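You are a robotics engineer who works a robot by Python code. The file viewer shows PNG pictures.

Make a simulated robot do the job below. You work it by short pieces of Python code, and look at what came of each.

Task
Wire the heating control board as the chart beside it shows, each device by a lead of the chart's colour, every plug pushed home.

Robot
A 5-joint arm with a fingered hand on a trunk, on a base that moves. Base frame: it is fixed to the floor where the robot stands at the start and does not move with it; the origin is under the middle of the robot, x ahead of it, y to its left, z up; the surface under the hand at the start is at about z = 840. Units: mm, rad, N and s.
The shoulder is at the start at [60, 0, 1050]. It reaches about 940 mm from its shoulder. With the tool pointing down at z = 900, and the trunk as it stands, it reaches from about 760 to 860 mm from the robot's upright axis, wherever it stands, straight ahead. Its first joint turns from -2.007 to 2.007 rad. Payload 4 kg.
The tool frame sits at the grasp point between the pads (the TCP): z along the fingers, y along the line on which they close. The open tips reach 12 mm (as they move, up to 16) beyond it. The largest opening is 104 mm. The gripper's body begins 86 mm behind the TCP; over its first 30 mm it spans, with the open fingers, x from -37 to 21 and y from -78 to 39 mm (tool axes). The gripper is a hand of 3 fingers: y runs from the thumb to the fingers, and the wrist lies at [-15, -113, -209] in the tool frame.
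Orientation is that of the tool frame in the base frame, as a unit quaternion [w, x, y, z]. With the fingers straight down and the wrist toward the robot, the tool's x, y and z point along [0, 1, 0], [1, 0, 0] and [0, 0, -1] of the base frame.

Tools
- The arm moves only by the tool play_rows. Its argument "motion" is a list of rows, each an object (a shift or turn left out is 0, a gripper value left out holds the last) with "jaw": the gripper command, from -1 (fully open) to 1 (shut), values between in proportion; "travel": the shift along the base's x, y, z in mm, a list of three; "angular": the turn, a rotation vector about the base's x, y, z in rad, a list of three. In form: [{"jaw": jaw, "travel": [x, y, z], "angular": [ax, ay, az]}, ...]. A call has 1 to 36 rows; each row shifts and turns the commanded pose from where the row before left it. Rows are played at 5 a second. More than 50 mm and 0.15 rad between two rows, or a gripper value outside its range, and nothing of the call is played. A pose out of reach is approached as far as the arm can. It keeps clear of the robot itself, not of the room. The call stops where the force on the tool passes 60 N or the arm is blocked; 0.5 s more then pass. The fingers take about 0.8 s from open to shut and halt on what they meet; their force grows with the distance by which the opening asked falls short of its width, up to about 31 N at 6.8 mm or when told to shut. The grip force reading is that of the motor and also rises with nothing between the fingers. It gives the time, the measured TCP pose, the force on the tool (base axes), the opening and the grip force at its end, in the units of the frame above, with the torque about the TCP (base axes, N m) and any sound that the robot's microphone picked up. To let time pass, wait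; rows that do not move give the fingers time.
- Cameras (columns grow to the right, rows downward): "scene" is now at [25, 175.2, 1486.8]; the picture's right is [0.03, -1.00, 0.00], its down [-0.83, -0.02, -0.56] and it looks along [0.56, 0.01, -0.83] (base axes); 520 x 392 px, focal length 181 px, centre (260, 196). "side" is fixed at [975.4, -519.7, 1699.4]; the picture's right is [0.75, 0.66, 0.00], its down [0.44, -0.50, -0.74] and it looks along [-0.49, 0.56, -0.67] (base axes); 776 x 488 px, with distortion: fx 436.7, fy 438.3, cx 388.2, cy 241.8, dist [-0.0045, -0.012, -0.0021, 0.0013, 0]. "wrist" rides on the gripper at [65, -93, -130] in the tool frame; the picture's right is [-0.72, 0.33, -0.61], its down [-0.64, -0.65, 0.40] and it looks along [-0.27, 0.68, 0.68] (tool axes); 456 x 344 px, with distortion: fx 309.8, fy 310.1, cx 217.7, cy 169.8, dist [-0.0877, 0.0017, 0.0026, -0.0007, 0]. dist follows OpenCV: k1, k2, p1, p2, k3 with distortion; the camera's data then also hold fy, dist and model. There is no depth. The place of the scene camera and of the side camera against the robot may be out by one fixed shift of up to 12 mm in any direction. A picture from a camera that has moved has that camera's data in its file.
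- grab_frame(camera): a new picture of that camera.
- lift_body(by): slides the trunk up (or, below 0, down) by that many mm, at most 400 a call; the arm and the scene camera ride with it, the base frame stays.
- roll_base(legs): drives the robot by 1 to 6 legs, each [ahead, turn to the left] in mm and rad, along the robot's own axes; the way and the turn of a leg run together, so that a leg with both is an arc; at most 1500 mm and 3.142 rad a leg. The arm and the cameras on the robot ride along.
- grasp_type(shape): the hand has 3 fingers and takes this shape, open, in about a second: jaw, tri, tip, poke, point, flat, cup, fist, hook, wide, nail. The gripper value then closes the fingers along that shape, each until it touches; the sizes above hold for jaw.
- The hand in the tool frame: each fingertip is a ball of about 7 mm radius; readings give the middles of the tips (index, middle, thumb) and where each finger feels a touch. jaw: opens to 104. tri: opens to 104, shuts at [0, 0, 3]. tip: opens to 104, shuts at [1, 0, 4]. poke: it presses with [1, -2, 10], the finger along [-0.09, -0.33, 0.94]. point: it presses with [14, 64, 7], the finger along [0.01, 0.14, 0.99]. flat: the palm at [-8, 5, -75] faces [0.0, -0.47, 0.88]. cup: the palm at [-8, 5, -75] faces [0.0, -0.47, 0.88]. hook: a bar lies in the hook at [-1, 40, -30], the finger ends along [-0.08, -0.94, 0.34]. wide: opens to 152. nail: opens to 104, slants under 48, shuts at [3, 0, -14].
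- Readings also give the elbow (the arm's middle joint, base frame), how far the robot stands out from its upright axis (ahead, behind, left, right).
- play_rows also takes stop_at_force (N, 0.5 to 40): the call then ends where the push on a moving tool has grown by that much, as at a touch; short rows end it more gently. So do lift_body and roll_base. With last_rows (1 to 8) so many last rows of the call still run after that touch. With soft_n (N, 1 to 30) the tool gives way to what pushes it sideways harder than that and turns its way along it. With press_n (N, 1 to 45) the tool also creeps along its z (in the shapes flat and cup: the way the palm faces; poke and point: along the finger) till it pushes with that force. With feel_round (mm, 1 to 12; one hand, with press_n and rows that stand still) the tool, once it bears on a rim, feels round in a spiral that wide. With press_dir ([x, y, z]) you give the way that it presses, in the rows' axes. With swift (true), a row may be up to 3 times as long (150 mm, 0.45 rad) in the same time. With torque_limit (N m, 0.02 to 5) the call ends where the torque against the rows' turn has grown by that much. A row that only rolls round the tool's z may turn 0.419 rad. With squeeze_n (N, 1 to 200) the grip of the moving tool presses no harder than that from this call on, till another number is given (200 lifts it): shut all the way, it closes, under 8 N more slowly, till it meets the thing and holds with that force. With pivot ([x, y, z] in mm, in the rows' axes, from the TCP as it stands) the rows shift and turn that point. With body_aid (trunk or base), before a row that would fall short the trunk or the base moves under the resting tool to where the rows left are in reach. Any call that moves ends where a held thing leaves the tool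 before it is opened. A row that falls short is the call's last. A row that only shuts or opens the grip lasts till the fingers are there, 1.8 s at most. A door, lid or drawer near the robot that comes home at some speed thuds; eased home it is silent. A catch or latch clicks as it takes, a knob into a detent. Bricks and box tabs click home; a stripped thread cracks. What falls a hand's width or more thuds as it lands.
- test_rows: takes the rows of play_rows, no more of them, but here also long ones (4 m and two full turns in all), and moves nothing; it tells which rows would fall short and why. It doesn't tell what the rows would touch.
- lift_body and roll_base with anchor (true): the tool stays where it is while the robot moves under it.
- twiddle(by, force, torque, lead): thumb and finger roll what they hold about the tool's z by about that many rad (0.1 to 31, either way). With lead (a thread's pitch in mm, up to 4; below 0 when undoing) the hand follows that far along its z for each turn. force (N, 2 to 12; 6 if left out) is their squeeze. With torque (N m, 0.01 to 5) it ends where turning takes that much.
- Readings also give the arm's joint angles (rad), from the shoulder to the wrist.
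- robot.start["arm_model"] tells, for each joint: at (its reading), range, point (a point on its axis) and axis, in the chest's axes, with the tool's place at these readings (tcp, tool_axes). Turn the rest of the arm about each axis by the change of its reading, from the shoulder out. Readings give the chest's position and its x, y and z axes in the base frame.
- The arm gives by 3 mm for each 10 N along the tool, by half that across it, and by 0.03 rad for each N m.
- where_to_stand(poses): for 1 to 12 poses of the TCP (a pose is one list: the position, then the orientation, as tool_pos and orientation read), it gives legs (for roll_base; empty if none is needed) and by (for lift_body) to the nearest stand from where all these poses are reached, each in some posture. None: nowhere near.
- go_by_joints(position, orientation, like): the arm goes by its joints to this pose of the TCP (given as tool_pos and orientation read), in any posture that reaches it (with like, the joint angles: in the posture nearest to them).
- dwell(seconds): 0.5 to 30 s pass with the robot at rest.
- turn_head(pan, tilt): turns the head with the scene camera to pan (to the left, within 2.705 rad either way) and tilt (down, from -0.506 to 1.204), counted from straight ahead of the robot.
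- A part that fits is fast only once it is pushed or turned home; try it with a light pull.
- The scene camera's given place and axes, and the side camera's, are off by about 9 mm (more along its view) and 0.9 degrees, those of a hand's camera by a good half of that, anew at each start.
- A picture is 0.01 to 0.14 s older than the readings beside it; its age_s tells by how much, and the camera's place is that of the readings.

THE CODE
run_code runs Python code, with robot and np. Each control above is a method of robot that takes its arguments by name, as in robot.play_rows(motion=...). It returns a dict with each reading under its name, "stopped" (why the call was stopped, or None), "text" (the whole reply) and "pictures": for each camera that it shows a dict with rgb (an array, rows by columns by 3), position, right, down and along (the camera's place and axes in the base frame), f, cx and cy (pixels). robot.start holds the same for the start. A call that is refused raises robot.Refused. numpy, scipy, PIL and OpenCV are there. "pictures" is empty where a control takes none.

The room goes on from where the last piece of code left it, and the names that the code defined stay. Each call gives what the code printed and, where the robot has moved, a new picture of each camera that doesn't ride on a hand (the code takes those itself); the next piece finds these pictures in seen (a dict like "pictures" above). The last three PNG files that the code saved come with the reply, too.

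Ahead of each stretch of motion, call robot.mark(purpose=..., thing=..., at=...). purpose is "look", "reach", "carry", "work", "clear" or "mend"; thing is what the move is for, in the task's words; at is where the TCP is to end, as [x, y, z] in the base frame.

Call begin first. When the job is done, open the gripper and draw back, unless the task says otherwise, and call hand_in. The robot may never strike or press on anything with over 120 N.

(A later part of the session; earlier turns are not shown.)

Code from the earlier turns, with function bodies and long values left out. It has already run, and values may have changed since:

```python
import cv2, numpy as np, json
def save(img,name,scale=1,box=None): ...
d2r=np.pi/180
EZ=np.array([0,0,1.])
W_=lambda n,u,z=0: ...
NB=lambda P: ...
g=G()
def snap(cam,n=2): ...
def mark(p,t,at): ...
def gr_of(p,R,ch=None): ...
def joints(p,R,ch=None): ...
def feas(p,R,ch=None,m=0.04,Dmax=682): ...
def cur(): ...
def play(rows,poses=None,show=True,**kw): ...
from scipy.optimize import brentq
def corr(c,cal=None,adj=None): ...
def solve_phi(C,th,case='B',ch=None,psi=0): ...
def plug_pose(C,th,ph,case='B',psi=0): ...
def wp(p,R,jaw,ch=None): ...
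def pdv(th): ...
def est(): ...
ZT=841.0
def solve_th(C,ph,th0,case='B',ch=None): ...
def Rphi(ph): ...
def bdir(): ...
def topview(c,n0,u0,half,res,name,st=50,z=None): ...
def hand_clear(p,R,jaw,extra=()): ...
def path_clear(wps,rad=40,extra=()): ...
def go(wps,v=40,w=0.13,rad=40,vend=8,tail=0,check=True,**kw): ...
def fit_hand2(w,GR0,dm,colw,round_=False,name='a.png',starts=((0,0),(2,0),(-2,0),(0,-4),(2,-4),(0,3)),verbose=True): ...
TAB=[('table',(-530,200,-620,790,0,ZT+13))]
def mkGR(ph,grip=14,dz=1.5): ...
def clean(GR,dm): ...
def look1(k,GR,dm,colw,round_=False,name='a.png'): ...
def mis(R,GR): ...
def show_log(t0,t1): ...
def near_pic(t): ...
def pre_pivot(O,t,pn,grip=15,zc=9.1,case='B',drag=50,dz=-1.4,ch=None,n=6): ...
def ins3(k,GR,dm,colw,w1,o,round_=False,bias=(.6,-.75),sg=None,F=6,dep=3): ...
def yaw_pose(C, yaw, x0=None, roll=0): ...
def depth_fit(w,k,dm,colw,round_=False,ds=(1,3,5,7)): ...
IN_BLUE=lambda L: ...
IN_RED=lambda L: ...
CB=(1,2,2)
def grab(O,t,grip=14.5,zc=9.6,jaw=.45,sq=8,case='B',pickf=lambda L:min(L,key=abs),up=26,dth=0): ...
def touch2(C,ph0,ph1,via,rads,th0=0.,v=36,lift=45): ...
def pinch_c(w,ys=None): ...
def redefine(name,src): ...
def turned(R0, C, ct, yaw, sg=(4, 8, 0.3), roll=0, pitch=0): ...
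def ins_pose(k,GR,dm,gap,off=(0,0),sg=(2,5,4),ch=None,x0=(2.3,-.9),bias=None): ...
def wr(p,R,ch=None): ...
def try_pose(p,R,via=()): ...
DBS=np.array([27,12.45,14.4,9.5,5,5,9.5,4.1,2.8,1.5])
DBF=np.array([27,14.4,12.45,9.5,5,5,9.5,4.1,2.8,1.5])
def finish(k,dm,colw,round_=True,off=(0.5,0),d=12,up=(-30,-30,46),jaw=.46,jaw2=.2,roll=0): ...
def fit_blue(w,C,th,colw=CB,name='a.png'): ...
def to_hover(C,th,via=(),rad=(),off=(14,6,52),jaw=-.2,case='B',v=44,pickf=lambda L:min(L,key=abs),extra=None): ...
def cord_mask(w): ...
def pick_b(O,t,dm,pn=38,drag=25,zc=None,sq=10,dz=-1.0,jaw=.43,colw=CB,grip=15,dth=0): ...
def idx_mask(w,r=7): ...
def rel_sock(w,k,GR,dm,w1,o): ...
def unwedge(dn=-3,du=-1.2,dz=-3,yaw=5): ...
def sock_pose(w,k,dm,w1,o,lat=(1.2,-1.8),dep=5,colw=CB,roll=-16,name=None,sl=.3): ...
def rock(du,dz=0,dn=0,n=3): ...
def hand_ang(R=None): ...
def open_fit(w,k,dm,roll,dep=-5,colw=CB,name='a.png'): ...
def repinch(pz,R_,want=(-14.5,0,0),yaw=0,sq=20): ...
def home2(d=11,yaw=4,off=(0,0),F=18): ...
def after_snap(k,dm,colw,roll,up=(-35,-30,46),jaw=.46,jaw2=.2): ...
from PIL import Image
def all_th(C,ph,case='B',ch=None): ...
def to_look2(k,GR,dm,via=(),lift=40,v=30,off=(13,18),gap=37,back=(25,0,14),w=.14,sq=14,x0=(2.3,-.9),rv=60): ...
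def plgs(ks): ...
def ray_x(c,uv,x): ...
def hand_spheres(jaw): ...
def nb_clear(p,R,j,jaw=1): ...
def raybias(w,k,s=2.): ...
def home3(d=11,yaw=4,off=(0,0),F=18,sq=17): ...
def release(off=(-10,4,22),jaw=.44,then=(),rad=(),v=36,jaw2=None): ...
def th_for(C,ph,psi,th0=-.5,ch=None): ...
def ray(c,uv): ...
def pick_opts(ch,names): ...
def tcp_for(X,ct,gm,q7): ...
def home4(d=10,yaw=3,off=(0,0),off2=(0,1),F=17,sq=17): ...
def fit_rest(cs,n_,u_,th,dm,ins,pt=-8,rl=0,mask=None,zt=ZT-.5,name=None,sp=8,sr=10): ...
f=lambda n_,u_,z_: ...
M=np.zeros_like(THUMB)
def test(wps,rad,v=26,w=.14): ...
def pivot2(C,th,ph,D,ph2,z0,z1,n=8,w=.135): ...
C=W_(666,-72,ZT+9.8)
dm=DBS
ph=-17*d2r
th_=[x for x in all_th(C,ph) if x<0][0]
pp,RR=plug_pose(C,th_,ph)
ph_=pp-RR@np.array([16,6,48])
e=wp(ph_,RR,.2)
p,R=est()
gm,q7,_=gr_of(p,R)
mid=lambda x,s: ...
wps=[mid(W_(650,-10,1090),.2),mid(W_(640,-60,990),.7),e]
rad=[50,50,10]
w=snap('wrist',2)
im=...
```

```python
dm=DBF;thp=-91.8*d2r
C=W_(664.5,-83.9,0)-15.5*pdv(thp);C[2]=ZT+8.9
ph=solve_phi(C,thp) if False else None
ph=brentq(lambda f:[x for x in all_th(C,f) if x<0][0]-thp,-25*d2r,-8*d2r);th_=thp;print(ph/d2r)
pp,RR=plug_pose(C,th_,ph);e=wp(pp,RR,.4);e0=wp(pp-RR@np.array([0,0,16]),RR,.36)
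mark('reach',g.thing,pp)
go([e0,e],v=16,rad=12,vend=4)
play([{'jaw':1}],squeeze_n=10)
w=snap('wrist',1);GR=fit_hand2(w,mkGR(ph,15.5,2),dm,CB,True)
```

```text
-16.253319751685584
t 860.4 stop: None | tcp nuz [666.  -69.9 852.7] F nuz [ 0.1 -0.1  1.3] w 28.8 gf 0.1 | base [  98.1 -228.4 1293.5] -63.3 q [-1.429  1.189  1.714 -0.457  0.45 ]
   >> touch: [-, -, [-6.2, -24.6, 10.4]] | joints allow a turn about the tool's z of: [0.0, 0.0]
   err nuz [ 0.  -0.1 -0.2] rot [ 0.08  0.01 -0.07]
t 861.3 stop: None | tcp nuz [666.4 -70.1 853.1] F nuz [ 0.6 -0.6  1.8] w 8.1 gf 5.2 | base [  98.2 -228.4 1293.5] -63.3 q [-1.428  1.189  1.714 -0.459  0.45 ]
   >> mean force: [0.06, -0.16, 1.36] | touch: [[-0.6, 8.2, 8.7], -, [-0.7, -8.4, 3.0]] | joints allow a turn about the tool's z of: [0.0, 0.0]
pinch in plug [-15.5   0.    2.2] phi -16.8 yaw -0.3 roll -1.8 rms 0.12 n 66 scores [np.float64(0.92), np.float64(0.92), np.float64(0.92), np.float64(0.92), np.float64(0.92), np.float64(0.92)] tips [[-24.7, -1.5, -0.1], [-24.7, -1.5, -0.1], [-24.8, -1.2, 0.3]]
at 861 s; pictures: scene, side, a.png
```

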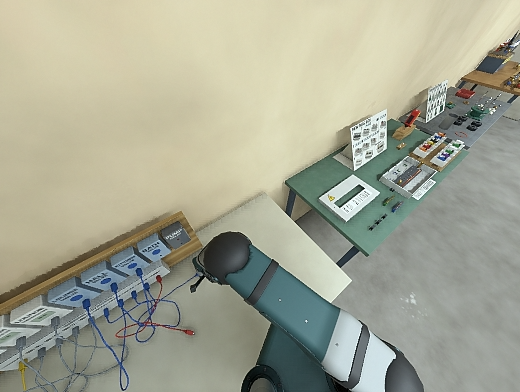

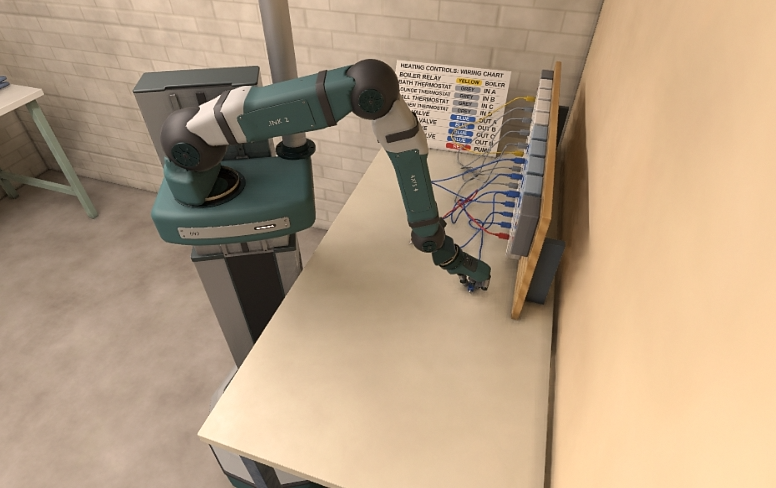

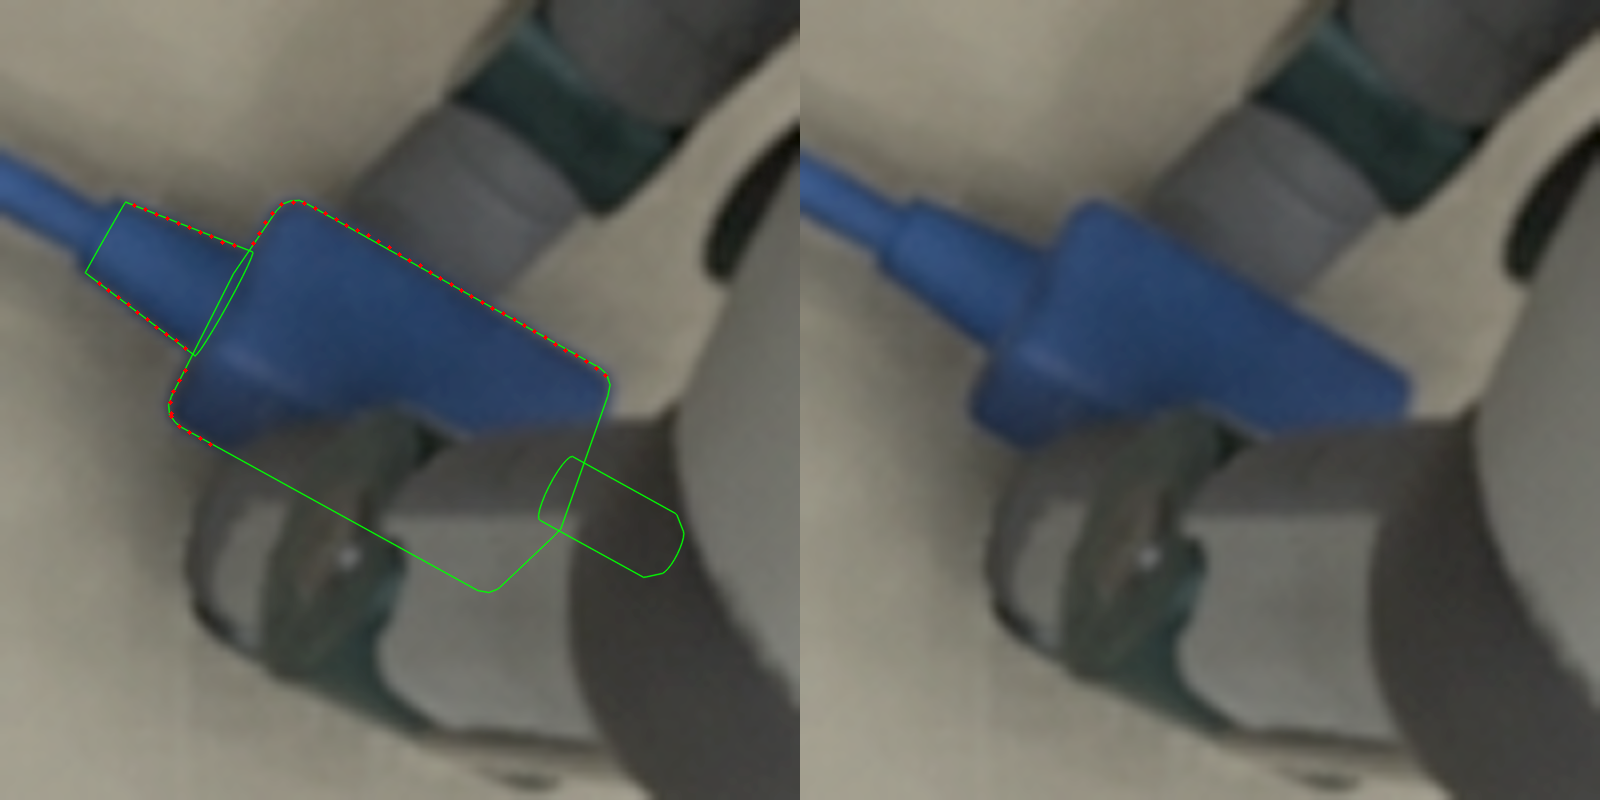

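```python
t_=pivot2(C,th_,ph,W_(8,14,0),44*d2r,8.9,7.8)
play([{'jaw':1}],squeeze_n=16)
w=snap('wrist',1);GR=fit_hand2(w,mkGR(40*d2r,15.5,1.5),dm,CB,True)
save(w['rgb'],'b.png',2)
```

```text
t 864.2 stop: None | tcp nuz [671.3 -51.  852.9] F nuz [-0.8 -0.3  3.2] w 10.6 gf 10.0 | base [  96.5 -228.7 1293.6] -63.3 q [-1.541  1.264  1.747 -0.827 -1.016]
   >> touch: [[0.9, 6.4, 4.3], -, [0.6, -9.2, 2.9]] | joints allow a turn about the tool's z of: [0.0, 0.0]
   err nuz [-0.2  1.8  1.4] rot [-0.06 -0.03  0.2 ]
t 865.0 stop: None | tcp nuz [674.9 -49.5 859.2] F nuz [ 5.7  2.7 19. ] w 8.3 gf 15.9 | base [  96.5 -227.9 1293.9] -63.3 q [-1.541  1.257  1.747 -0.836 -1.016]
   >> mean force: [1.86, 0.84, 8.87] | touch: [[14.0, 2.8, 7.3], -, [-0.8, -10.2, 2.4]] | joints allow a turn about the tool's z of: [0.0, 0.0]
pinch in plug [-20.    0.1  -1.2] phi 31.0 yaw 0.6 roll 2.1 rms 0.40 n 36 scores [np.float64(0.33), np.float64(0.33), np.float64(0.33), np.float64(0.3), np.float64(0.3), np.float64(0.29)] tips [[-20.6, -2.9, 17.6], [-20.2, -2.6, 18.0], [-19.5, -2.5, 18.1]]
at 865 s; pictures: scene, side, a.png, b.png
```

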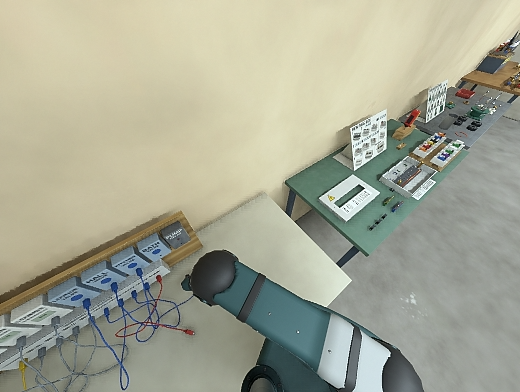

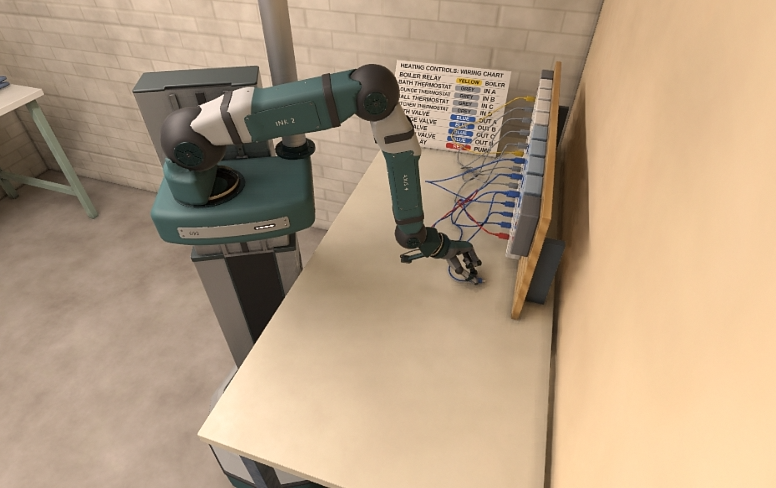

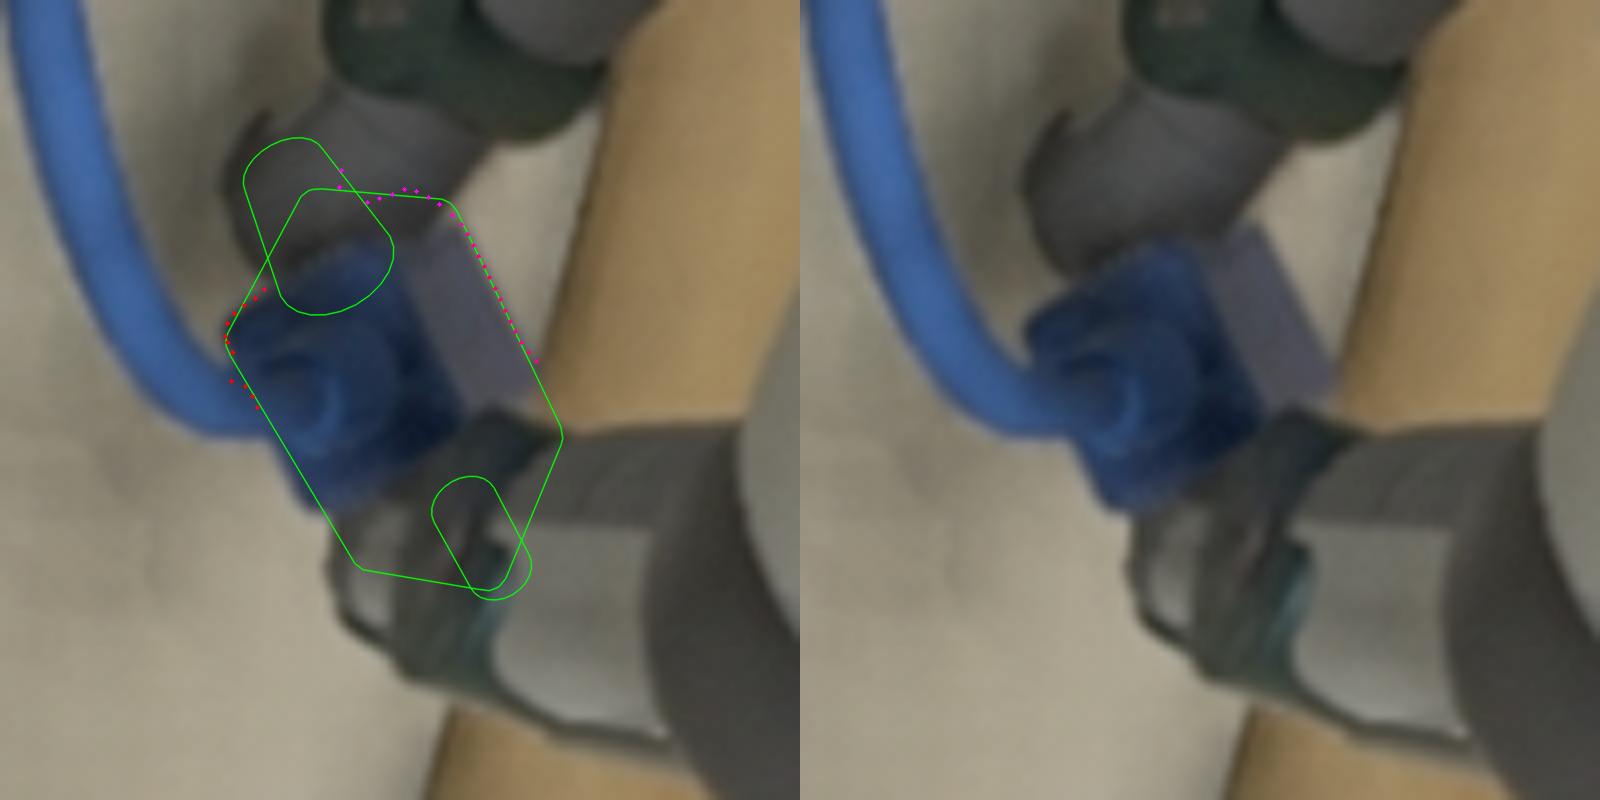

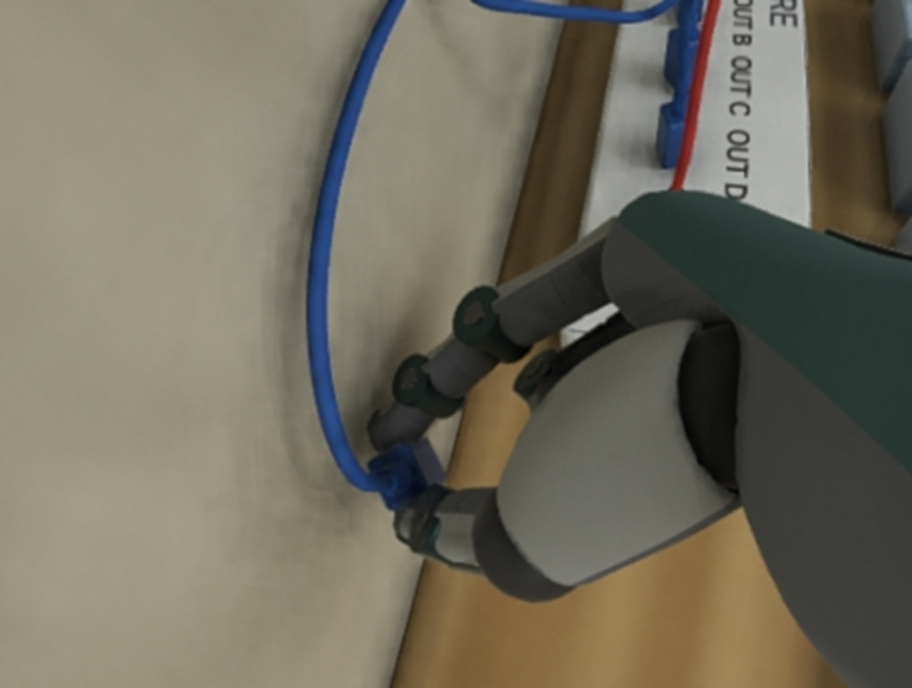

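```python
print(g.r['fingertips'])
p,R=est();gm,q7,_=gr_of(p,R);print(NB(p).round(1))
mark('mend',g.thing,p+EZ*25)
play([{'jaw':.3}],squeeze_n=10)
print(g.r['fingertips'])
w=snap('wrist',1);save(w['rgb'],'b.png',2)
```

```text
[[12.3, 4.3, 2.6], [-9.3, -3.1, -59.2], [-4.4, -12.9, 1.2]]
[673.2 -51.1 855.4]
t 868.0 stop: None | tcp nuz [672.4 -51.2 855.8] F nuz [-0.2 -0.9 -0.4] w 39.8 gf 0.0 | base [  98.6 -228.3 1292.7] -63.3 q [-1.541  1.262  1.751 -0.843 -1.021]
   >> mean force: [0.0, -0.25, 0.59] | joints allow a turn about the tool's z of: [0.0, 0.0]
[[0.5, 25.4, 3.8], [-8.5, -4.4, -48.2], [-1.5, -26.1, 2.9]]
at 868 s; pictures: scene, side, b.png
```

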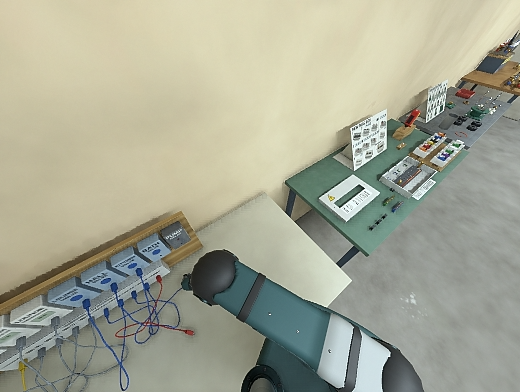

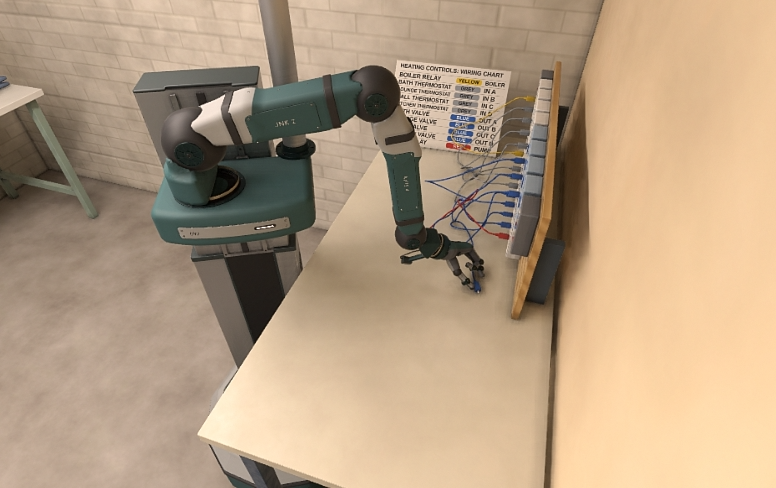

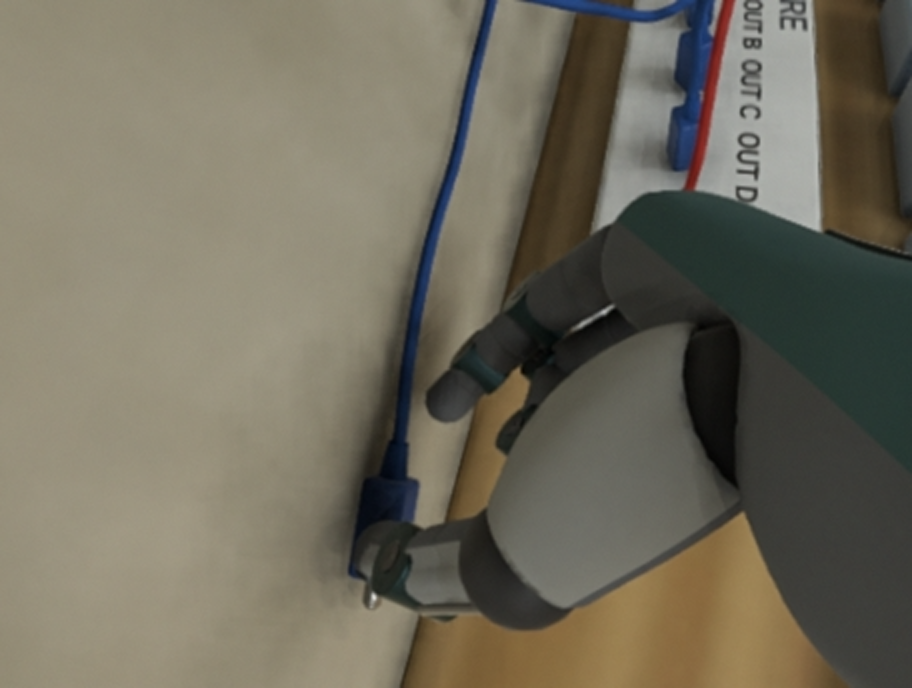

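```python
c=corr(w)
def on_z(c,uv,z):
    d=ray(c,uv);P=c['position']+d*(z-c['position'][2])/d[2];return NB(P).round(1)
print('boot end',on_z(c,(399/2,442/2),ZT+6),'boot base',on_z(c,(392/2,480/2),ZT+6),'pin',on_z(c,(371/2,606/2),ZT+6))
p,R=cur();print([NB(p+R@np.array(f)).round(1) for f in g.r['fingertips']])
sd=snap('side',2);topview(sd,660,-40,100,.25,'a.png',z=ZT+7)
```

```text
boot end [675.2 -47.2 847. ] boot base [678.9 -57.3 847. ] pin [693.2 -90.9 847. ]
[array([684.1, -28.5, 852.9]), array([644.9, -45.1, 896. ]), array([665.5, -76.6, 854.6])]
at 868 s; pictures: a.png
```

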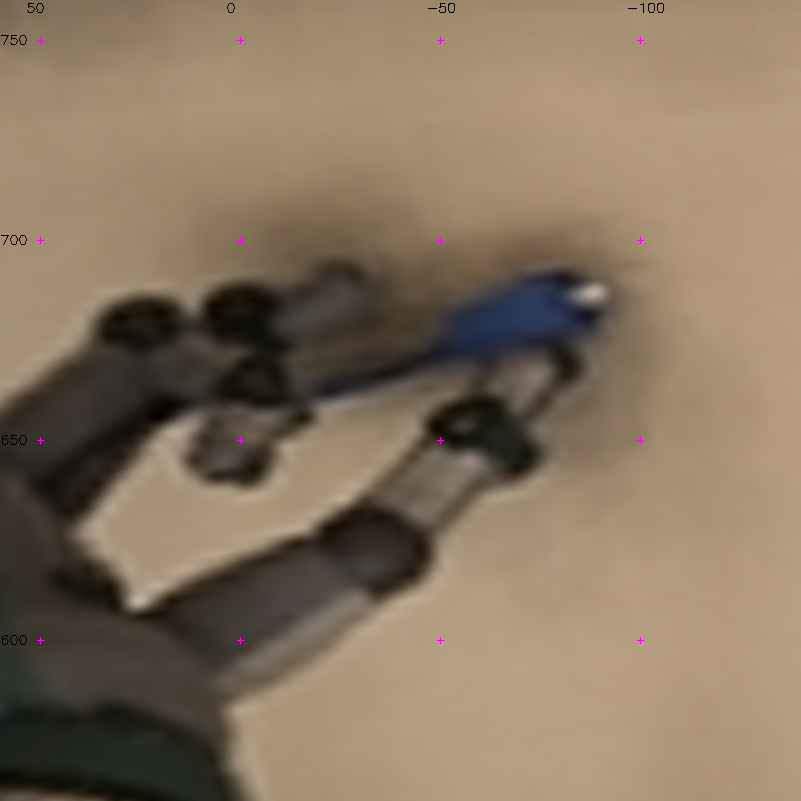

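```python
thp=-68*d2r;C=W_(683.5,-68,ZT+8.9)
ph=brentq(lambda f:[x for x in all_th(C,f) if x<0][0]-thp,-15*d2r,18*d2r);print(ph/d2r)
pp,RR=plug_pose(C,thp,ph);e=wp(pp-RR@np.array([12,4,34]),RR,.25)
p,R=cur();gm,q7,_=gr_of(p,R);g.cmd=None
wps=[(p+EZ*22,gm,q7,.3),e];print(path_clear(wps,[10,10],TAB))
mark('mend',g.thing,pp)
go(wps,v=22,w=.14,rad=[10,10],vend=6)
w=snap('wrist',2);save(w['rgb'],'b.png',2)
for d_,nm in ((DBS,'side'),(DBF,'flat')):
    print(nm);O,Rp,im=fit_rest([corr(w)],684,-70,-68,d_,IN_BLUE,pt=0,mask=M,sr=1,sp=2)
Image.fromarray(im).save('a.png')
```

```text
1.759051465735077
(3.3, 'table', array([  0., -24.,   3.]))
t 870.4 stop: None | tcp nuz [683.9 -78.6 883.2] F nuz [0.7 0.1 0.9] w 41.1 gf 0.1 | base [  98.6 -228.3 1292.7] -63.3 q [-1.431  1.107  1.665 -0.267 -0.063]
   >> joints allow a turn about the tool's z of: [0.0, 0.0]
   err nuz [-1.1  1.  -4.4] rot [-0.04  0.57 -0.25]
side
front [682.6 -82.3 849. ] rear [672.8 -57.1 848.2] th,pitch,roll,dz [-68.6   1.8  -1.6   0.4] rms 0.46 n 94
flat
front [684.1 -82.4 847. ] rear [673.6 -57.6 847.2] th,pitch,roll,dz [-67.   -0.4  -0.2   0.3] rms 0.13 n 93
at 870 s; pictures: scene, side, b.png, a.png
```

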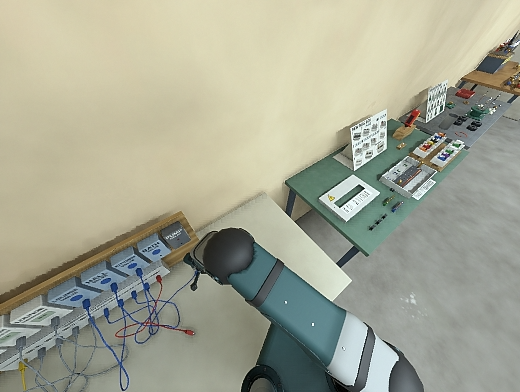

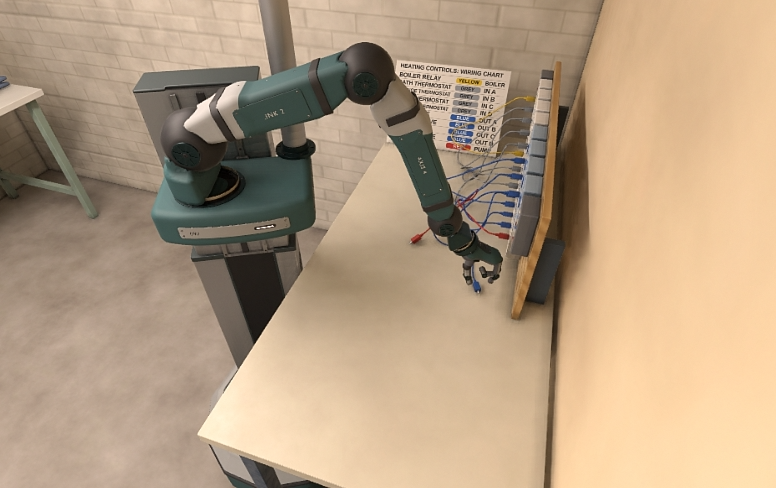

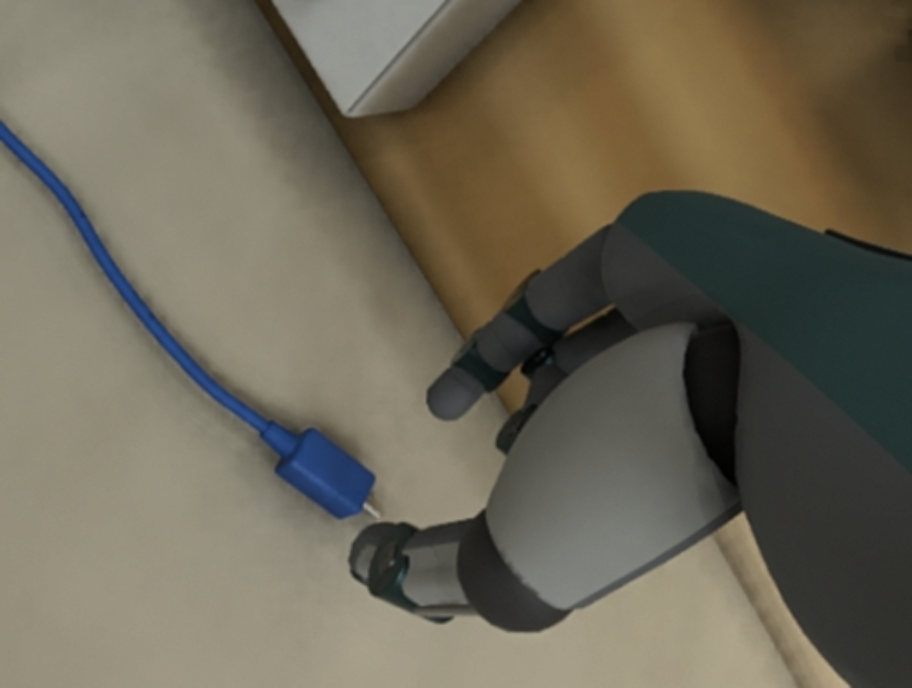

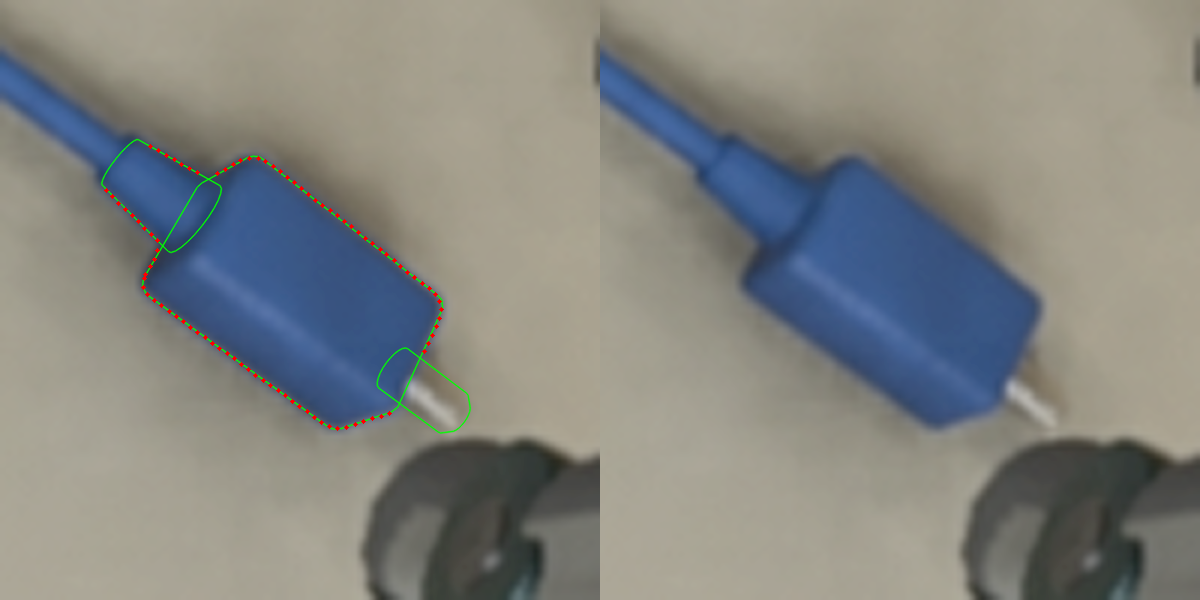

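```python
g.cmd=None
dm=DBF;thp=-67*d2r
C=W_(684.1,-82.4,0)-15.3*pdv(thp);C[2]=ZT+8.9
ph=brentq(lambda f:[x for x in all_th(C,f) if x<0][0]-thp,-15*d2r,18*d2r);th_=thp;print(ph/d2r)
pp,RR=plug_pose(C,th_,ph);e=wp(pp,RR,.4);e0=wp(pp-RR@np.array([0,0,15]),RR,.36)
D=W_(14,34,0);C2_=C+D;t2=solve_th(C2_,44*d2r,-25*d2r);p2,R2=plug_pose(C2_,t2,44*d2r);print(hand_clear(p2,R2,1),t2/d2r)
mark('reach',g.thing,pp)
go([e0,e],v=16,rad=10,vend=4)
print('z want',pp[2].round(1))
```

```text
2.3552331625872656
(43.9, 'hub', array([-12.,  29., -28.])) -21.499535058053393
t 871.4 stop: None | tcp nuz [678.5 -68.4 854.2] F nuz [ 0.6 -0.2  0.1] w 29.3 gf 0.1 | base [  98.6 -228.3 1292.8] -63.3 q [-1.45   1.187  1.62  -0.314 -0.066]
   >> joints allow a turn about the tool's z of: [0.0, 0.0]
   err nuz [-0.7 -0.2  1. ] rot [ 0.05 -0.03 -0.02]
z want 853.2
at 871 s; pictures: scene, side
```

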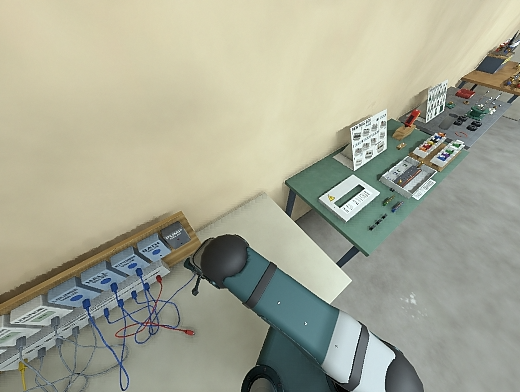

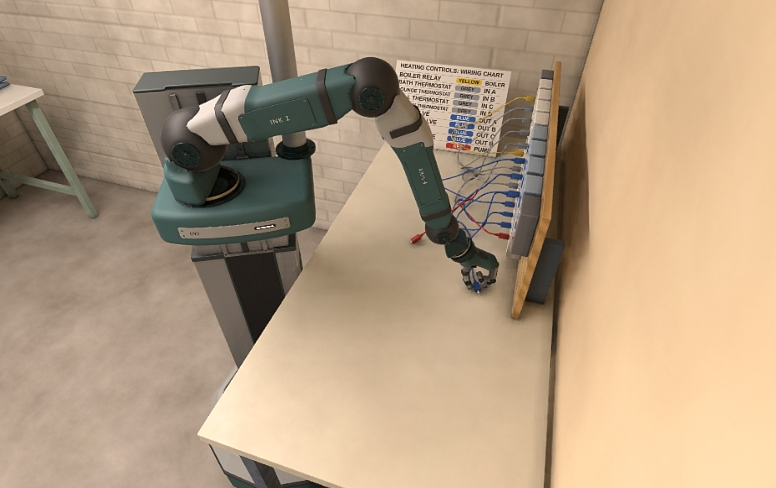

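```python
cm=g.cmd
play([{'jaw':.4,'travel':[0,0,-.8]},{'jaw':1}],squeeze_n=11)
g.cmd=cm
w=snap('wrist',1);GR=fit_hand2(w,mkGR(ph,15.5,2),dm,CB,True)
```

```text
t 873.0 stop: None | tcp nuz [678.  -69.3 852.3] F nuz [ 0.2 -1.1 -0.3] w 12.6 gf 11.3 | base [  98.6 -228.3 1292.7] -63.3 q [-1.45   1.189  1.62  -0.316 -0.068]
   >> touch: [[1.1, 7.8, 3.8], -, [1.3, -6.6, 3.2]] | joints allow a turn about the tool's z of: [0.0, 0.0]
pinch in plug [-14.9  -0.1   2. ] phi 2.8 yaw 3.1 roll -1.2 rms 0.13 n 65 scores [np.float64(0.92), np.float64(0.92), np.float64(0.92), np.float64(0.92), np.float64(0.92), np.float64(0.92)] tips [[-23.1, 1.2, 6.5], [-23.2, 1.2, 6.4], [-23.2, 1.3, 6.5]]
at 873 s; pictures: scene, side, a.png
```

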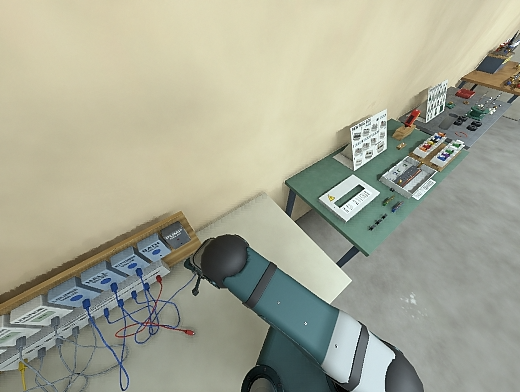

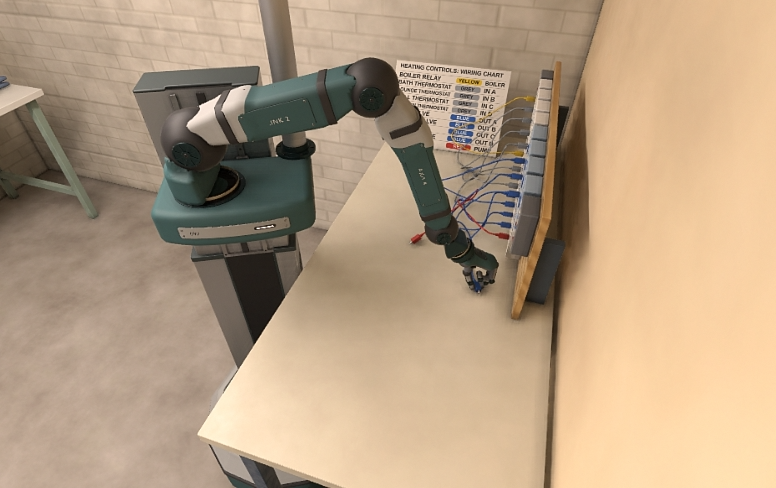

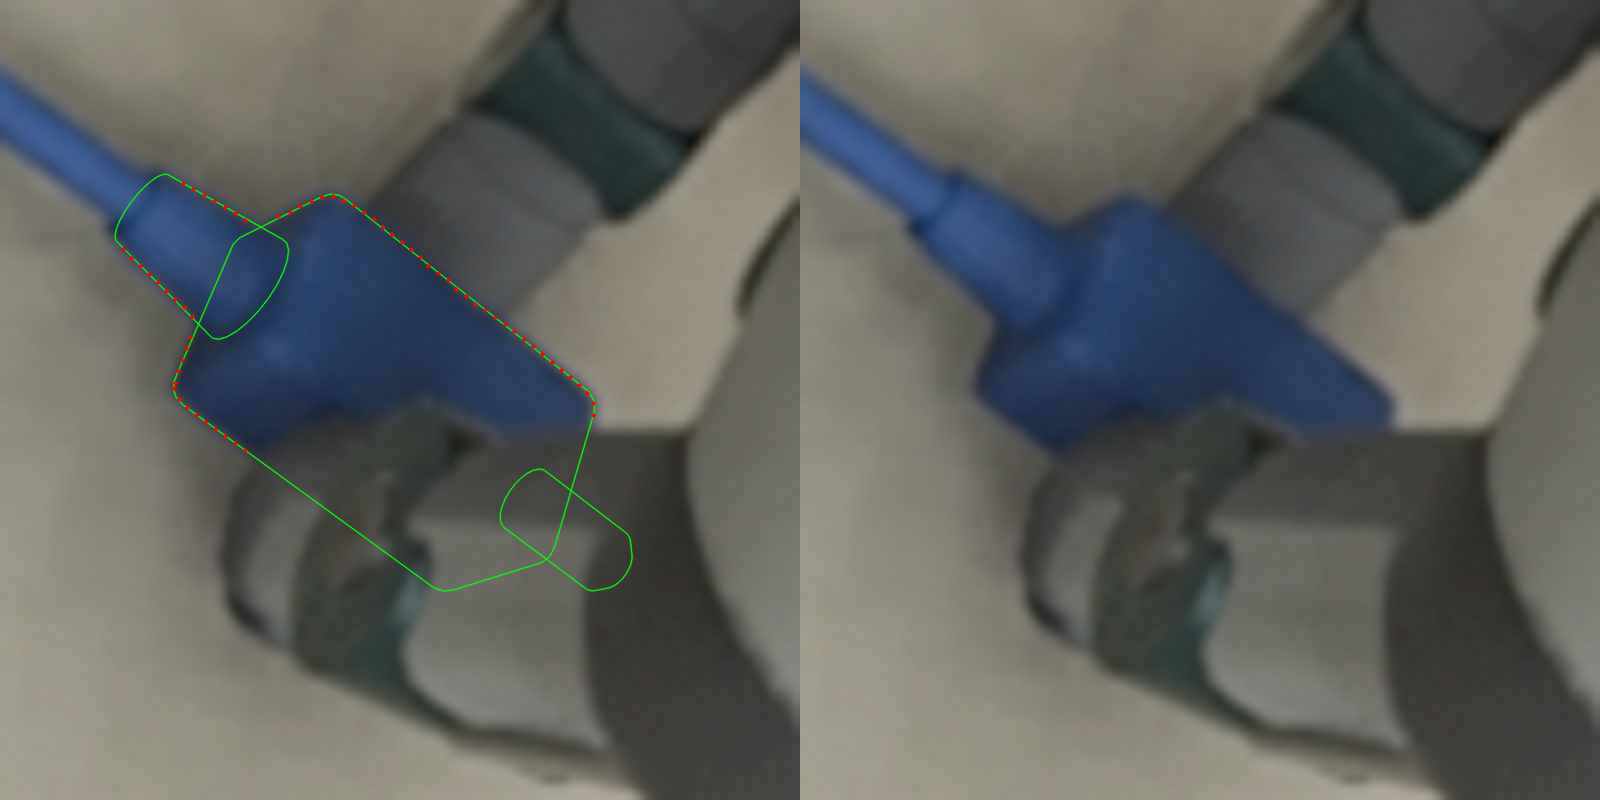

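```python
g.cmd=None
t_=pivot2(C,th_,ph,W_(16,34,0),43*d2r,8.3,8.2)
print(g.r['fingertips'])
w=snap('wrist',1);GR=fit_hand2(w,mkGR(40*d2r,15,1.5),dm,CB,True)
save(w['rgb'],'b.png',2)
```

```text
t 875.4 stop: None | tcp nuz [693.2 -32.6 851. ] F nuz [ 0.9  0.7 -0.2] w 10.6 gf 10.6 | base [  98.5 -228.2 1292.7] -63.3 q [-1.552  1.281  1.642 -0.721 -0.997]
   >> touch: [[2.4, 8.3, 3.3], -, [2.2, -7.4, 3.3]] | joints allow a turn about the tool's z of: [0.0, 0.0]
   err nuz [ 0.4  0.1 -1. ] rot [-0.11  0.36 -0.18]
[[2.1, 8.9, 3.0], [-7.9, -1.4, -59.0], [0.3, -8.3, 2.3]]
pinch in plug [-15.5  -0.    1. ] phi 39.3 yaw -0.1 roll -1.4 rms 0.20 n 45 scores [np.float64(0.59), np.float64(0.59), np.float64(0.59), np.float64(0.59), np.float64(0.58), np.float64(0.58)] tips [[-17.0, -0.2, 19.6], [-17.1, -0.2, 19.6], [-16.8, -0.0, 19.5]]
at 876 s; pictures: scene, side, a.png, b.png
```

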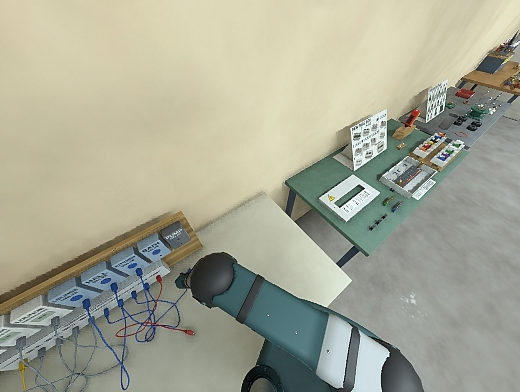

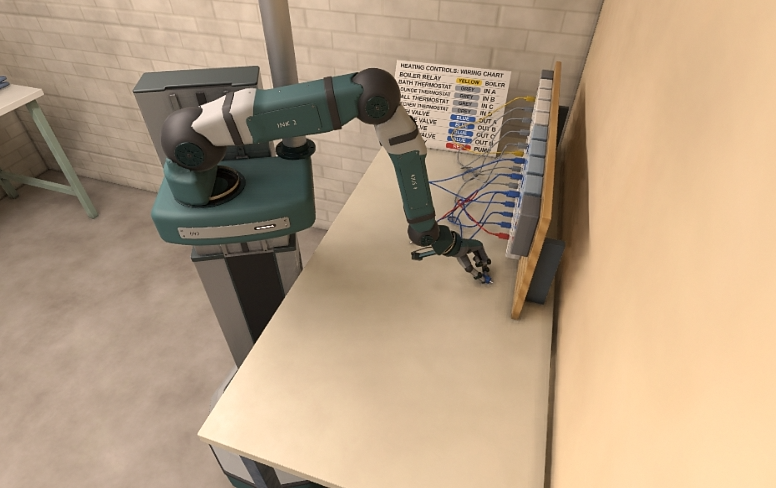

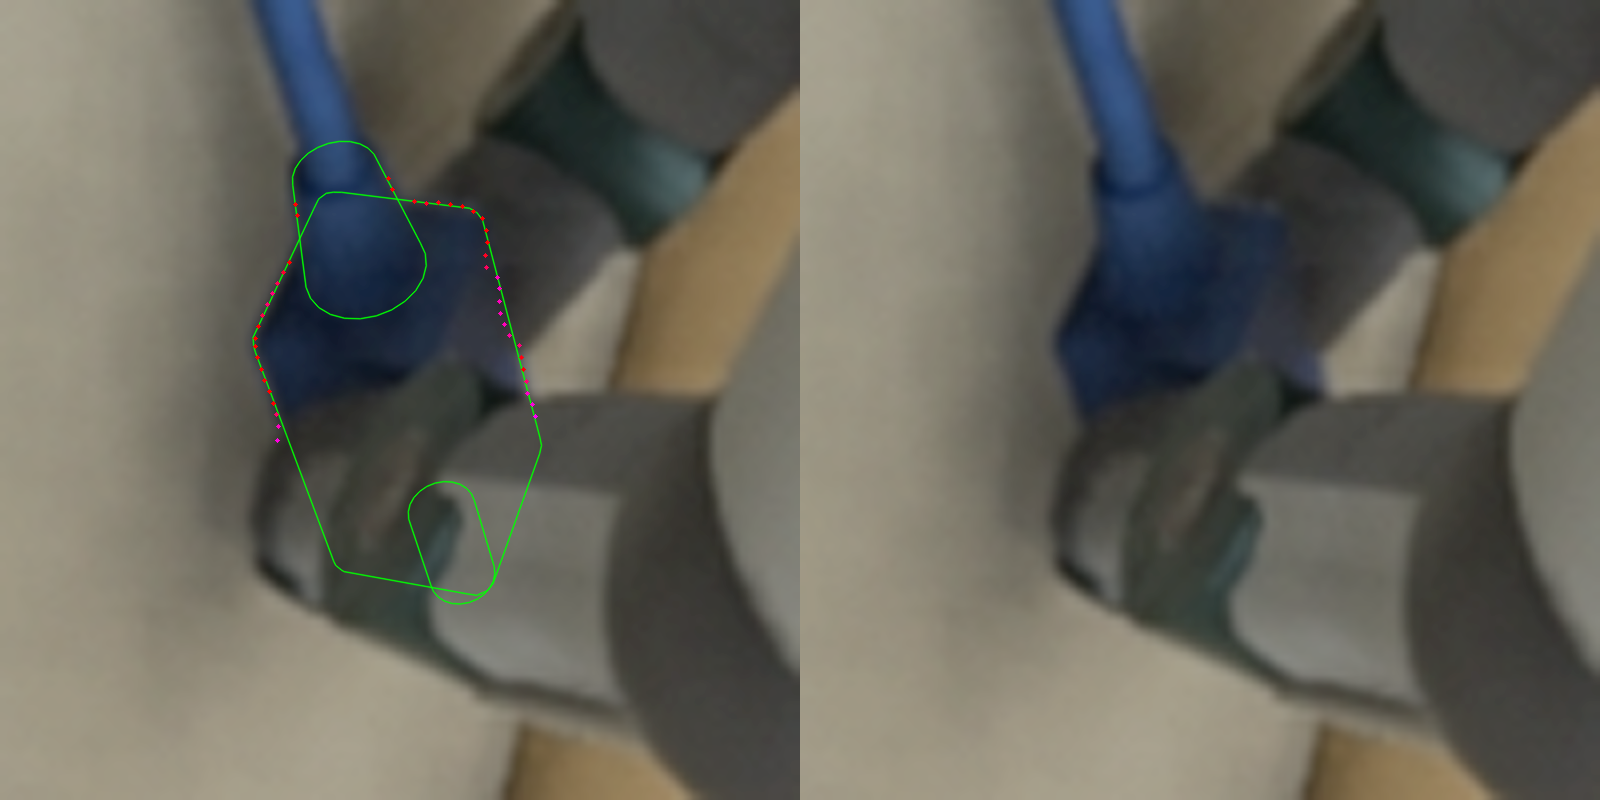

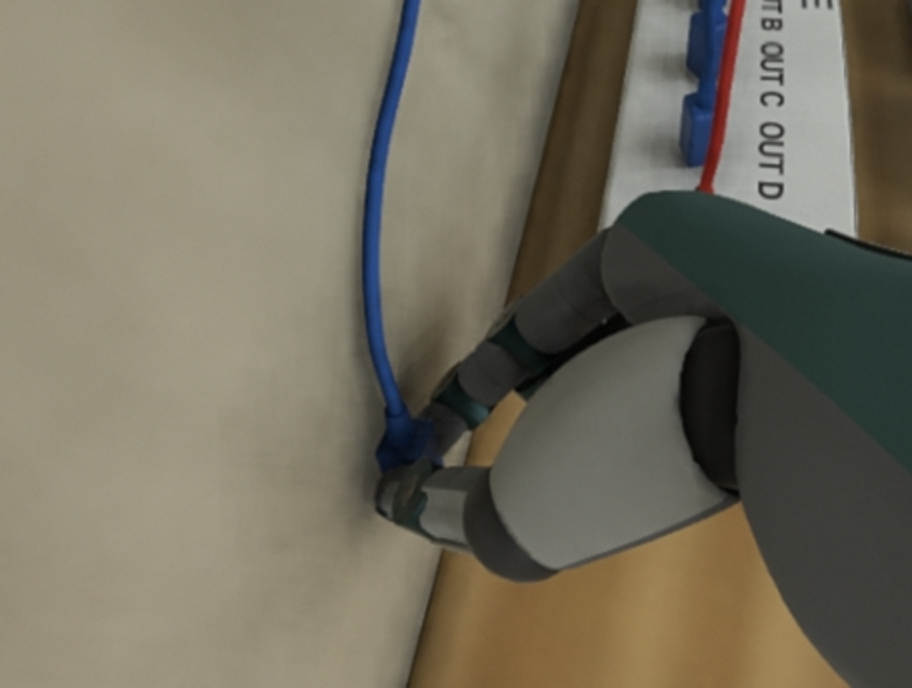

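```python
k='dBathV';Gc=clean(GR,dm)
Gs=clean((GR[0],Rphi(35*d2r)),dm)
tipc=GR[0]+GR[1][:,0]*dm[3];Gs=mkGR(35*d2r,15.5,1.)
pi_,Ri=ins_pose(k,Gs,dm,40,(10,3),sg=(60,2,2));e=wp(pi_,Ri,1)
p,R=est();gm,q7,_=gr_of(p,R)
mid=lambda x,s:(x,gm*(1-s)+e[1]*s,q7*(1-s)+e[2]*s,1)
wps=[mid(p+W_(-3,0,30),0),mid(W_(662,-8,940),.4),mid(W_(655,8,1020),.9),e];rad=[15,40,25,10]
print(NB(pi_).round(1),mis(Ri,Gs).round(1),path_clear(wps,rad,TAB[:0]),test(wps,rad,v=22))
mark('carry',g.thing,pi_+bdir()*50)
go(wps,v=22,w=.12,rad=rad,vend=5)
w1,GR,o=look1(k,GR,dm,CB,True);g.w1=w1;print(raybias(w1,k));save(w1['rgb'],'b.png',2)
```

```text
[ 669.1   14.6 1050.7] [-26.2   1.    3.5] (42.2, 'hub', array([-12.,  29., -28.])) (11, 'every row is in reach', [[-1.66, 0.79, 1.77, -0.01, -1.36], [-1.66, 0.76, 1.7, 0.13, -1.4]])
t 878.9 stop: None | tcp nuz [ 670.1   13.9 1051.3] F nuz [ 0.4 -0.2  0.3] w 10.5 gf 11.0 | base [  98.5 -228.2 1292.7] -63.3 q [-1.655  0.759  1.698  0.134 -1.401]
   >> touch: [[1.9, 7.4, 3.2], -, [2.0, -7.4, 2.2]] | joints allow a turn about the tool's z of: [0.0, 0.0]
   err nuz [ 1.  -0.7  0.6] rot [-0.07  0.14 -0.1 ]
pinch in plug [-15.7  -0.    2.5] phi 36.1 yaw -1.2 roll -0.7 rms 0.25 n 48 scores [np.float64(0.73), np.float64(0.73), np.float64(0.72)] tips [[-16.9, -0.9, 19.4], [-16.7, -0.7, 19.5], [-16.9, -0.9, 19.3]]
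    dBathV du -0.6 dz 1.8 area 34 size 6.6 x 6.6 True
  tip-model [-39.5   8.4   1.5] mis [-26.3  -0.2   3.2]
[ 0.505 -1.16 ]
at 879 s; pictures: scene, side, a.png, b.png
```

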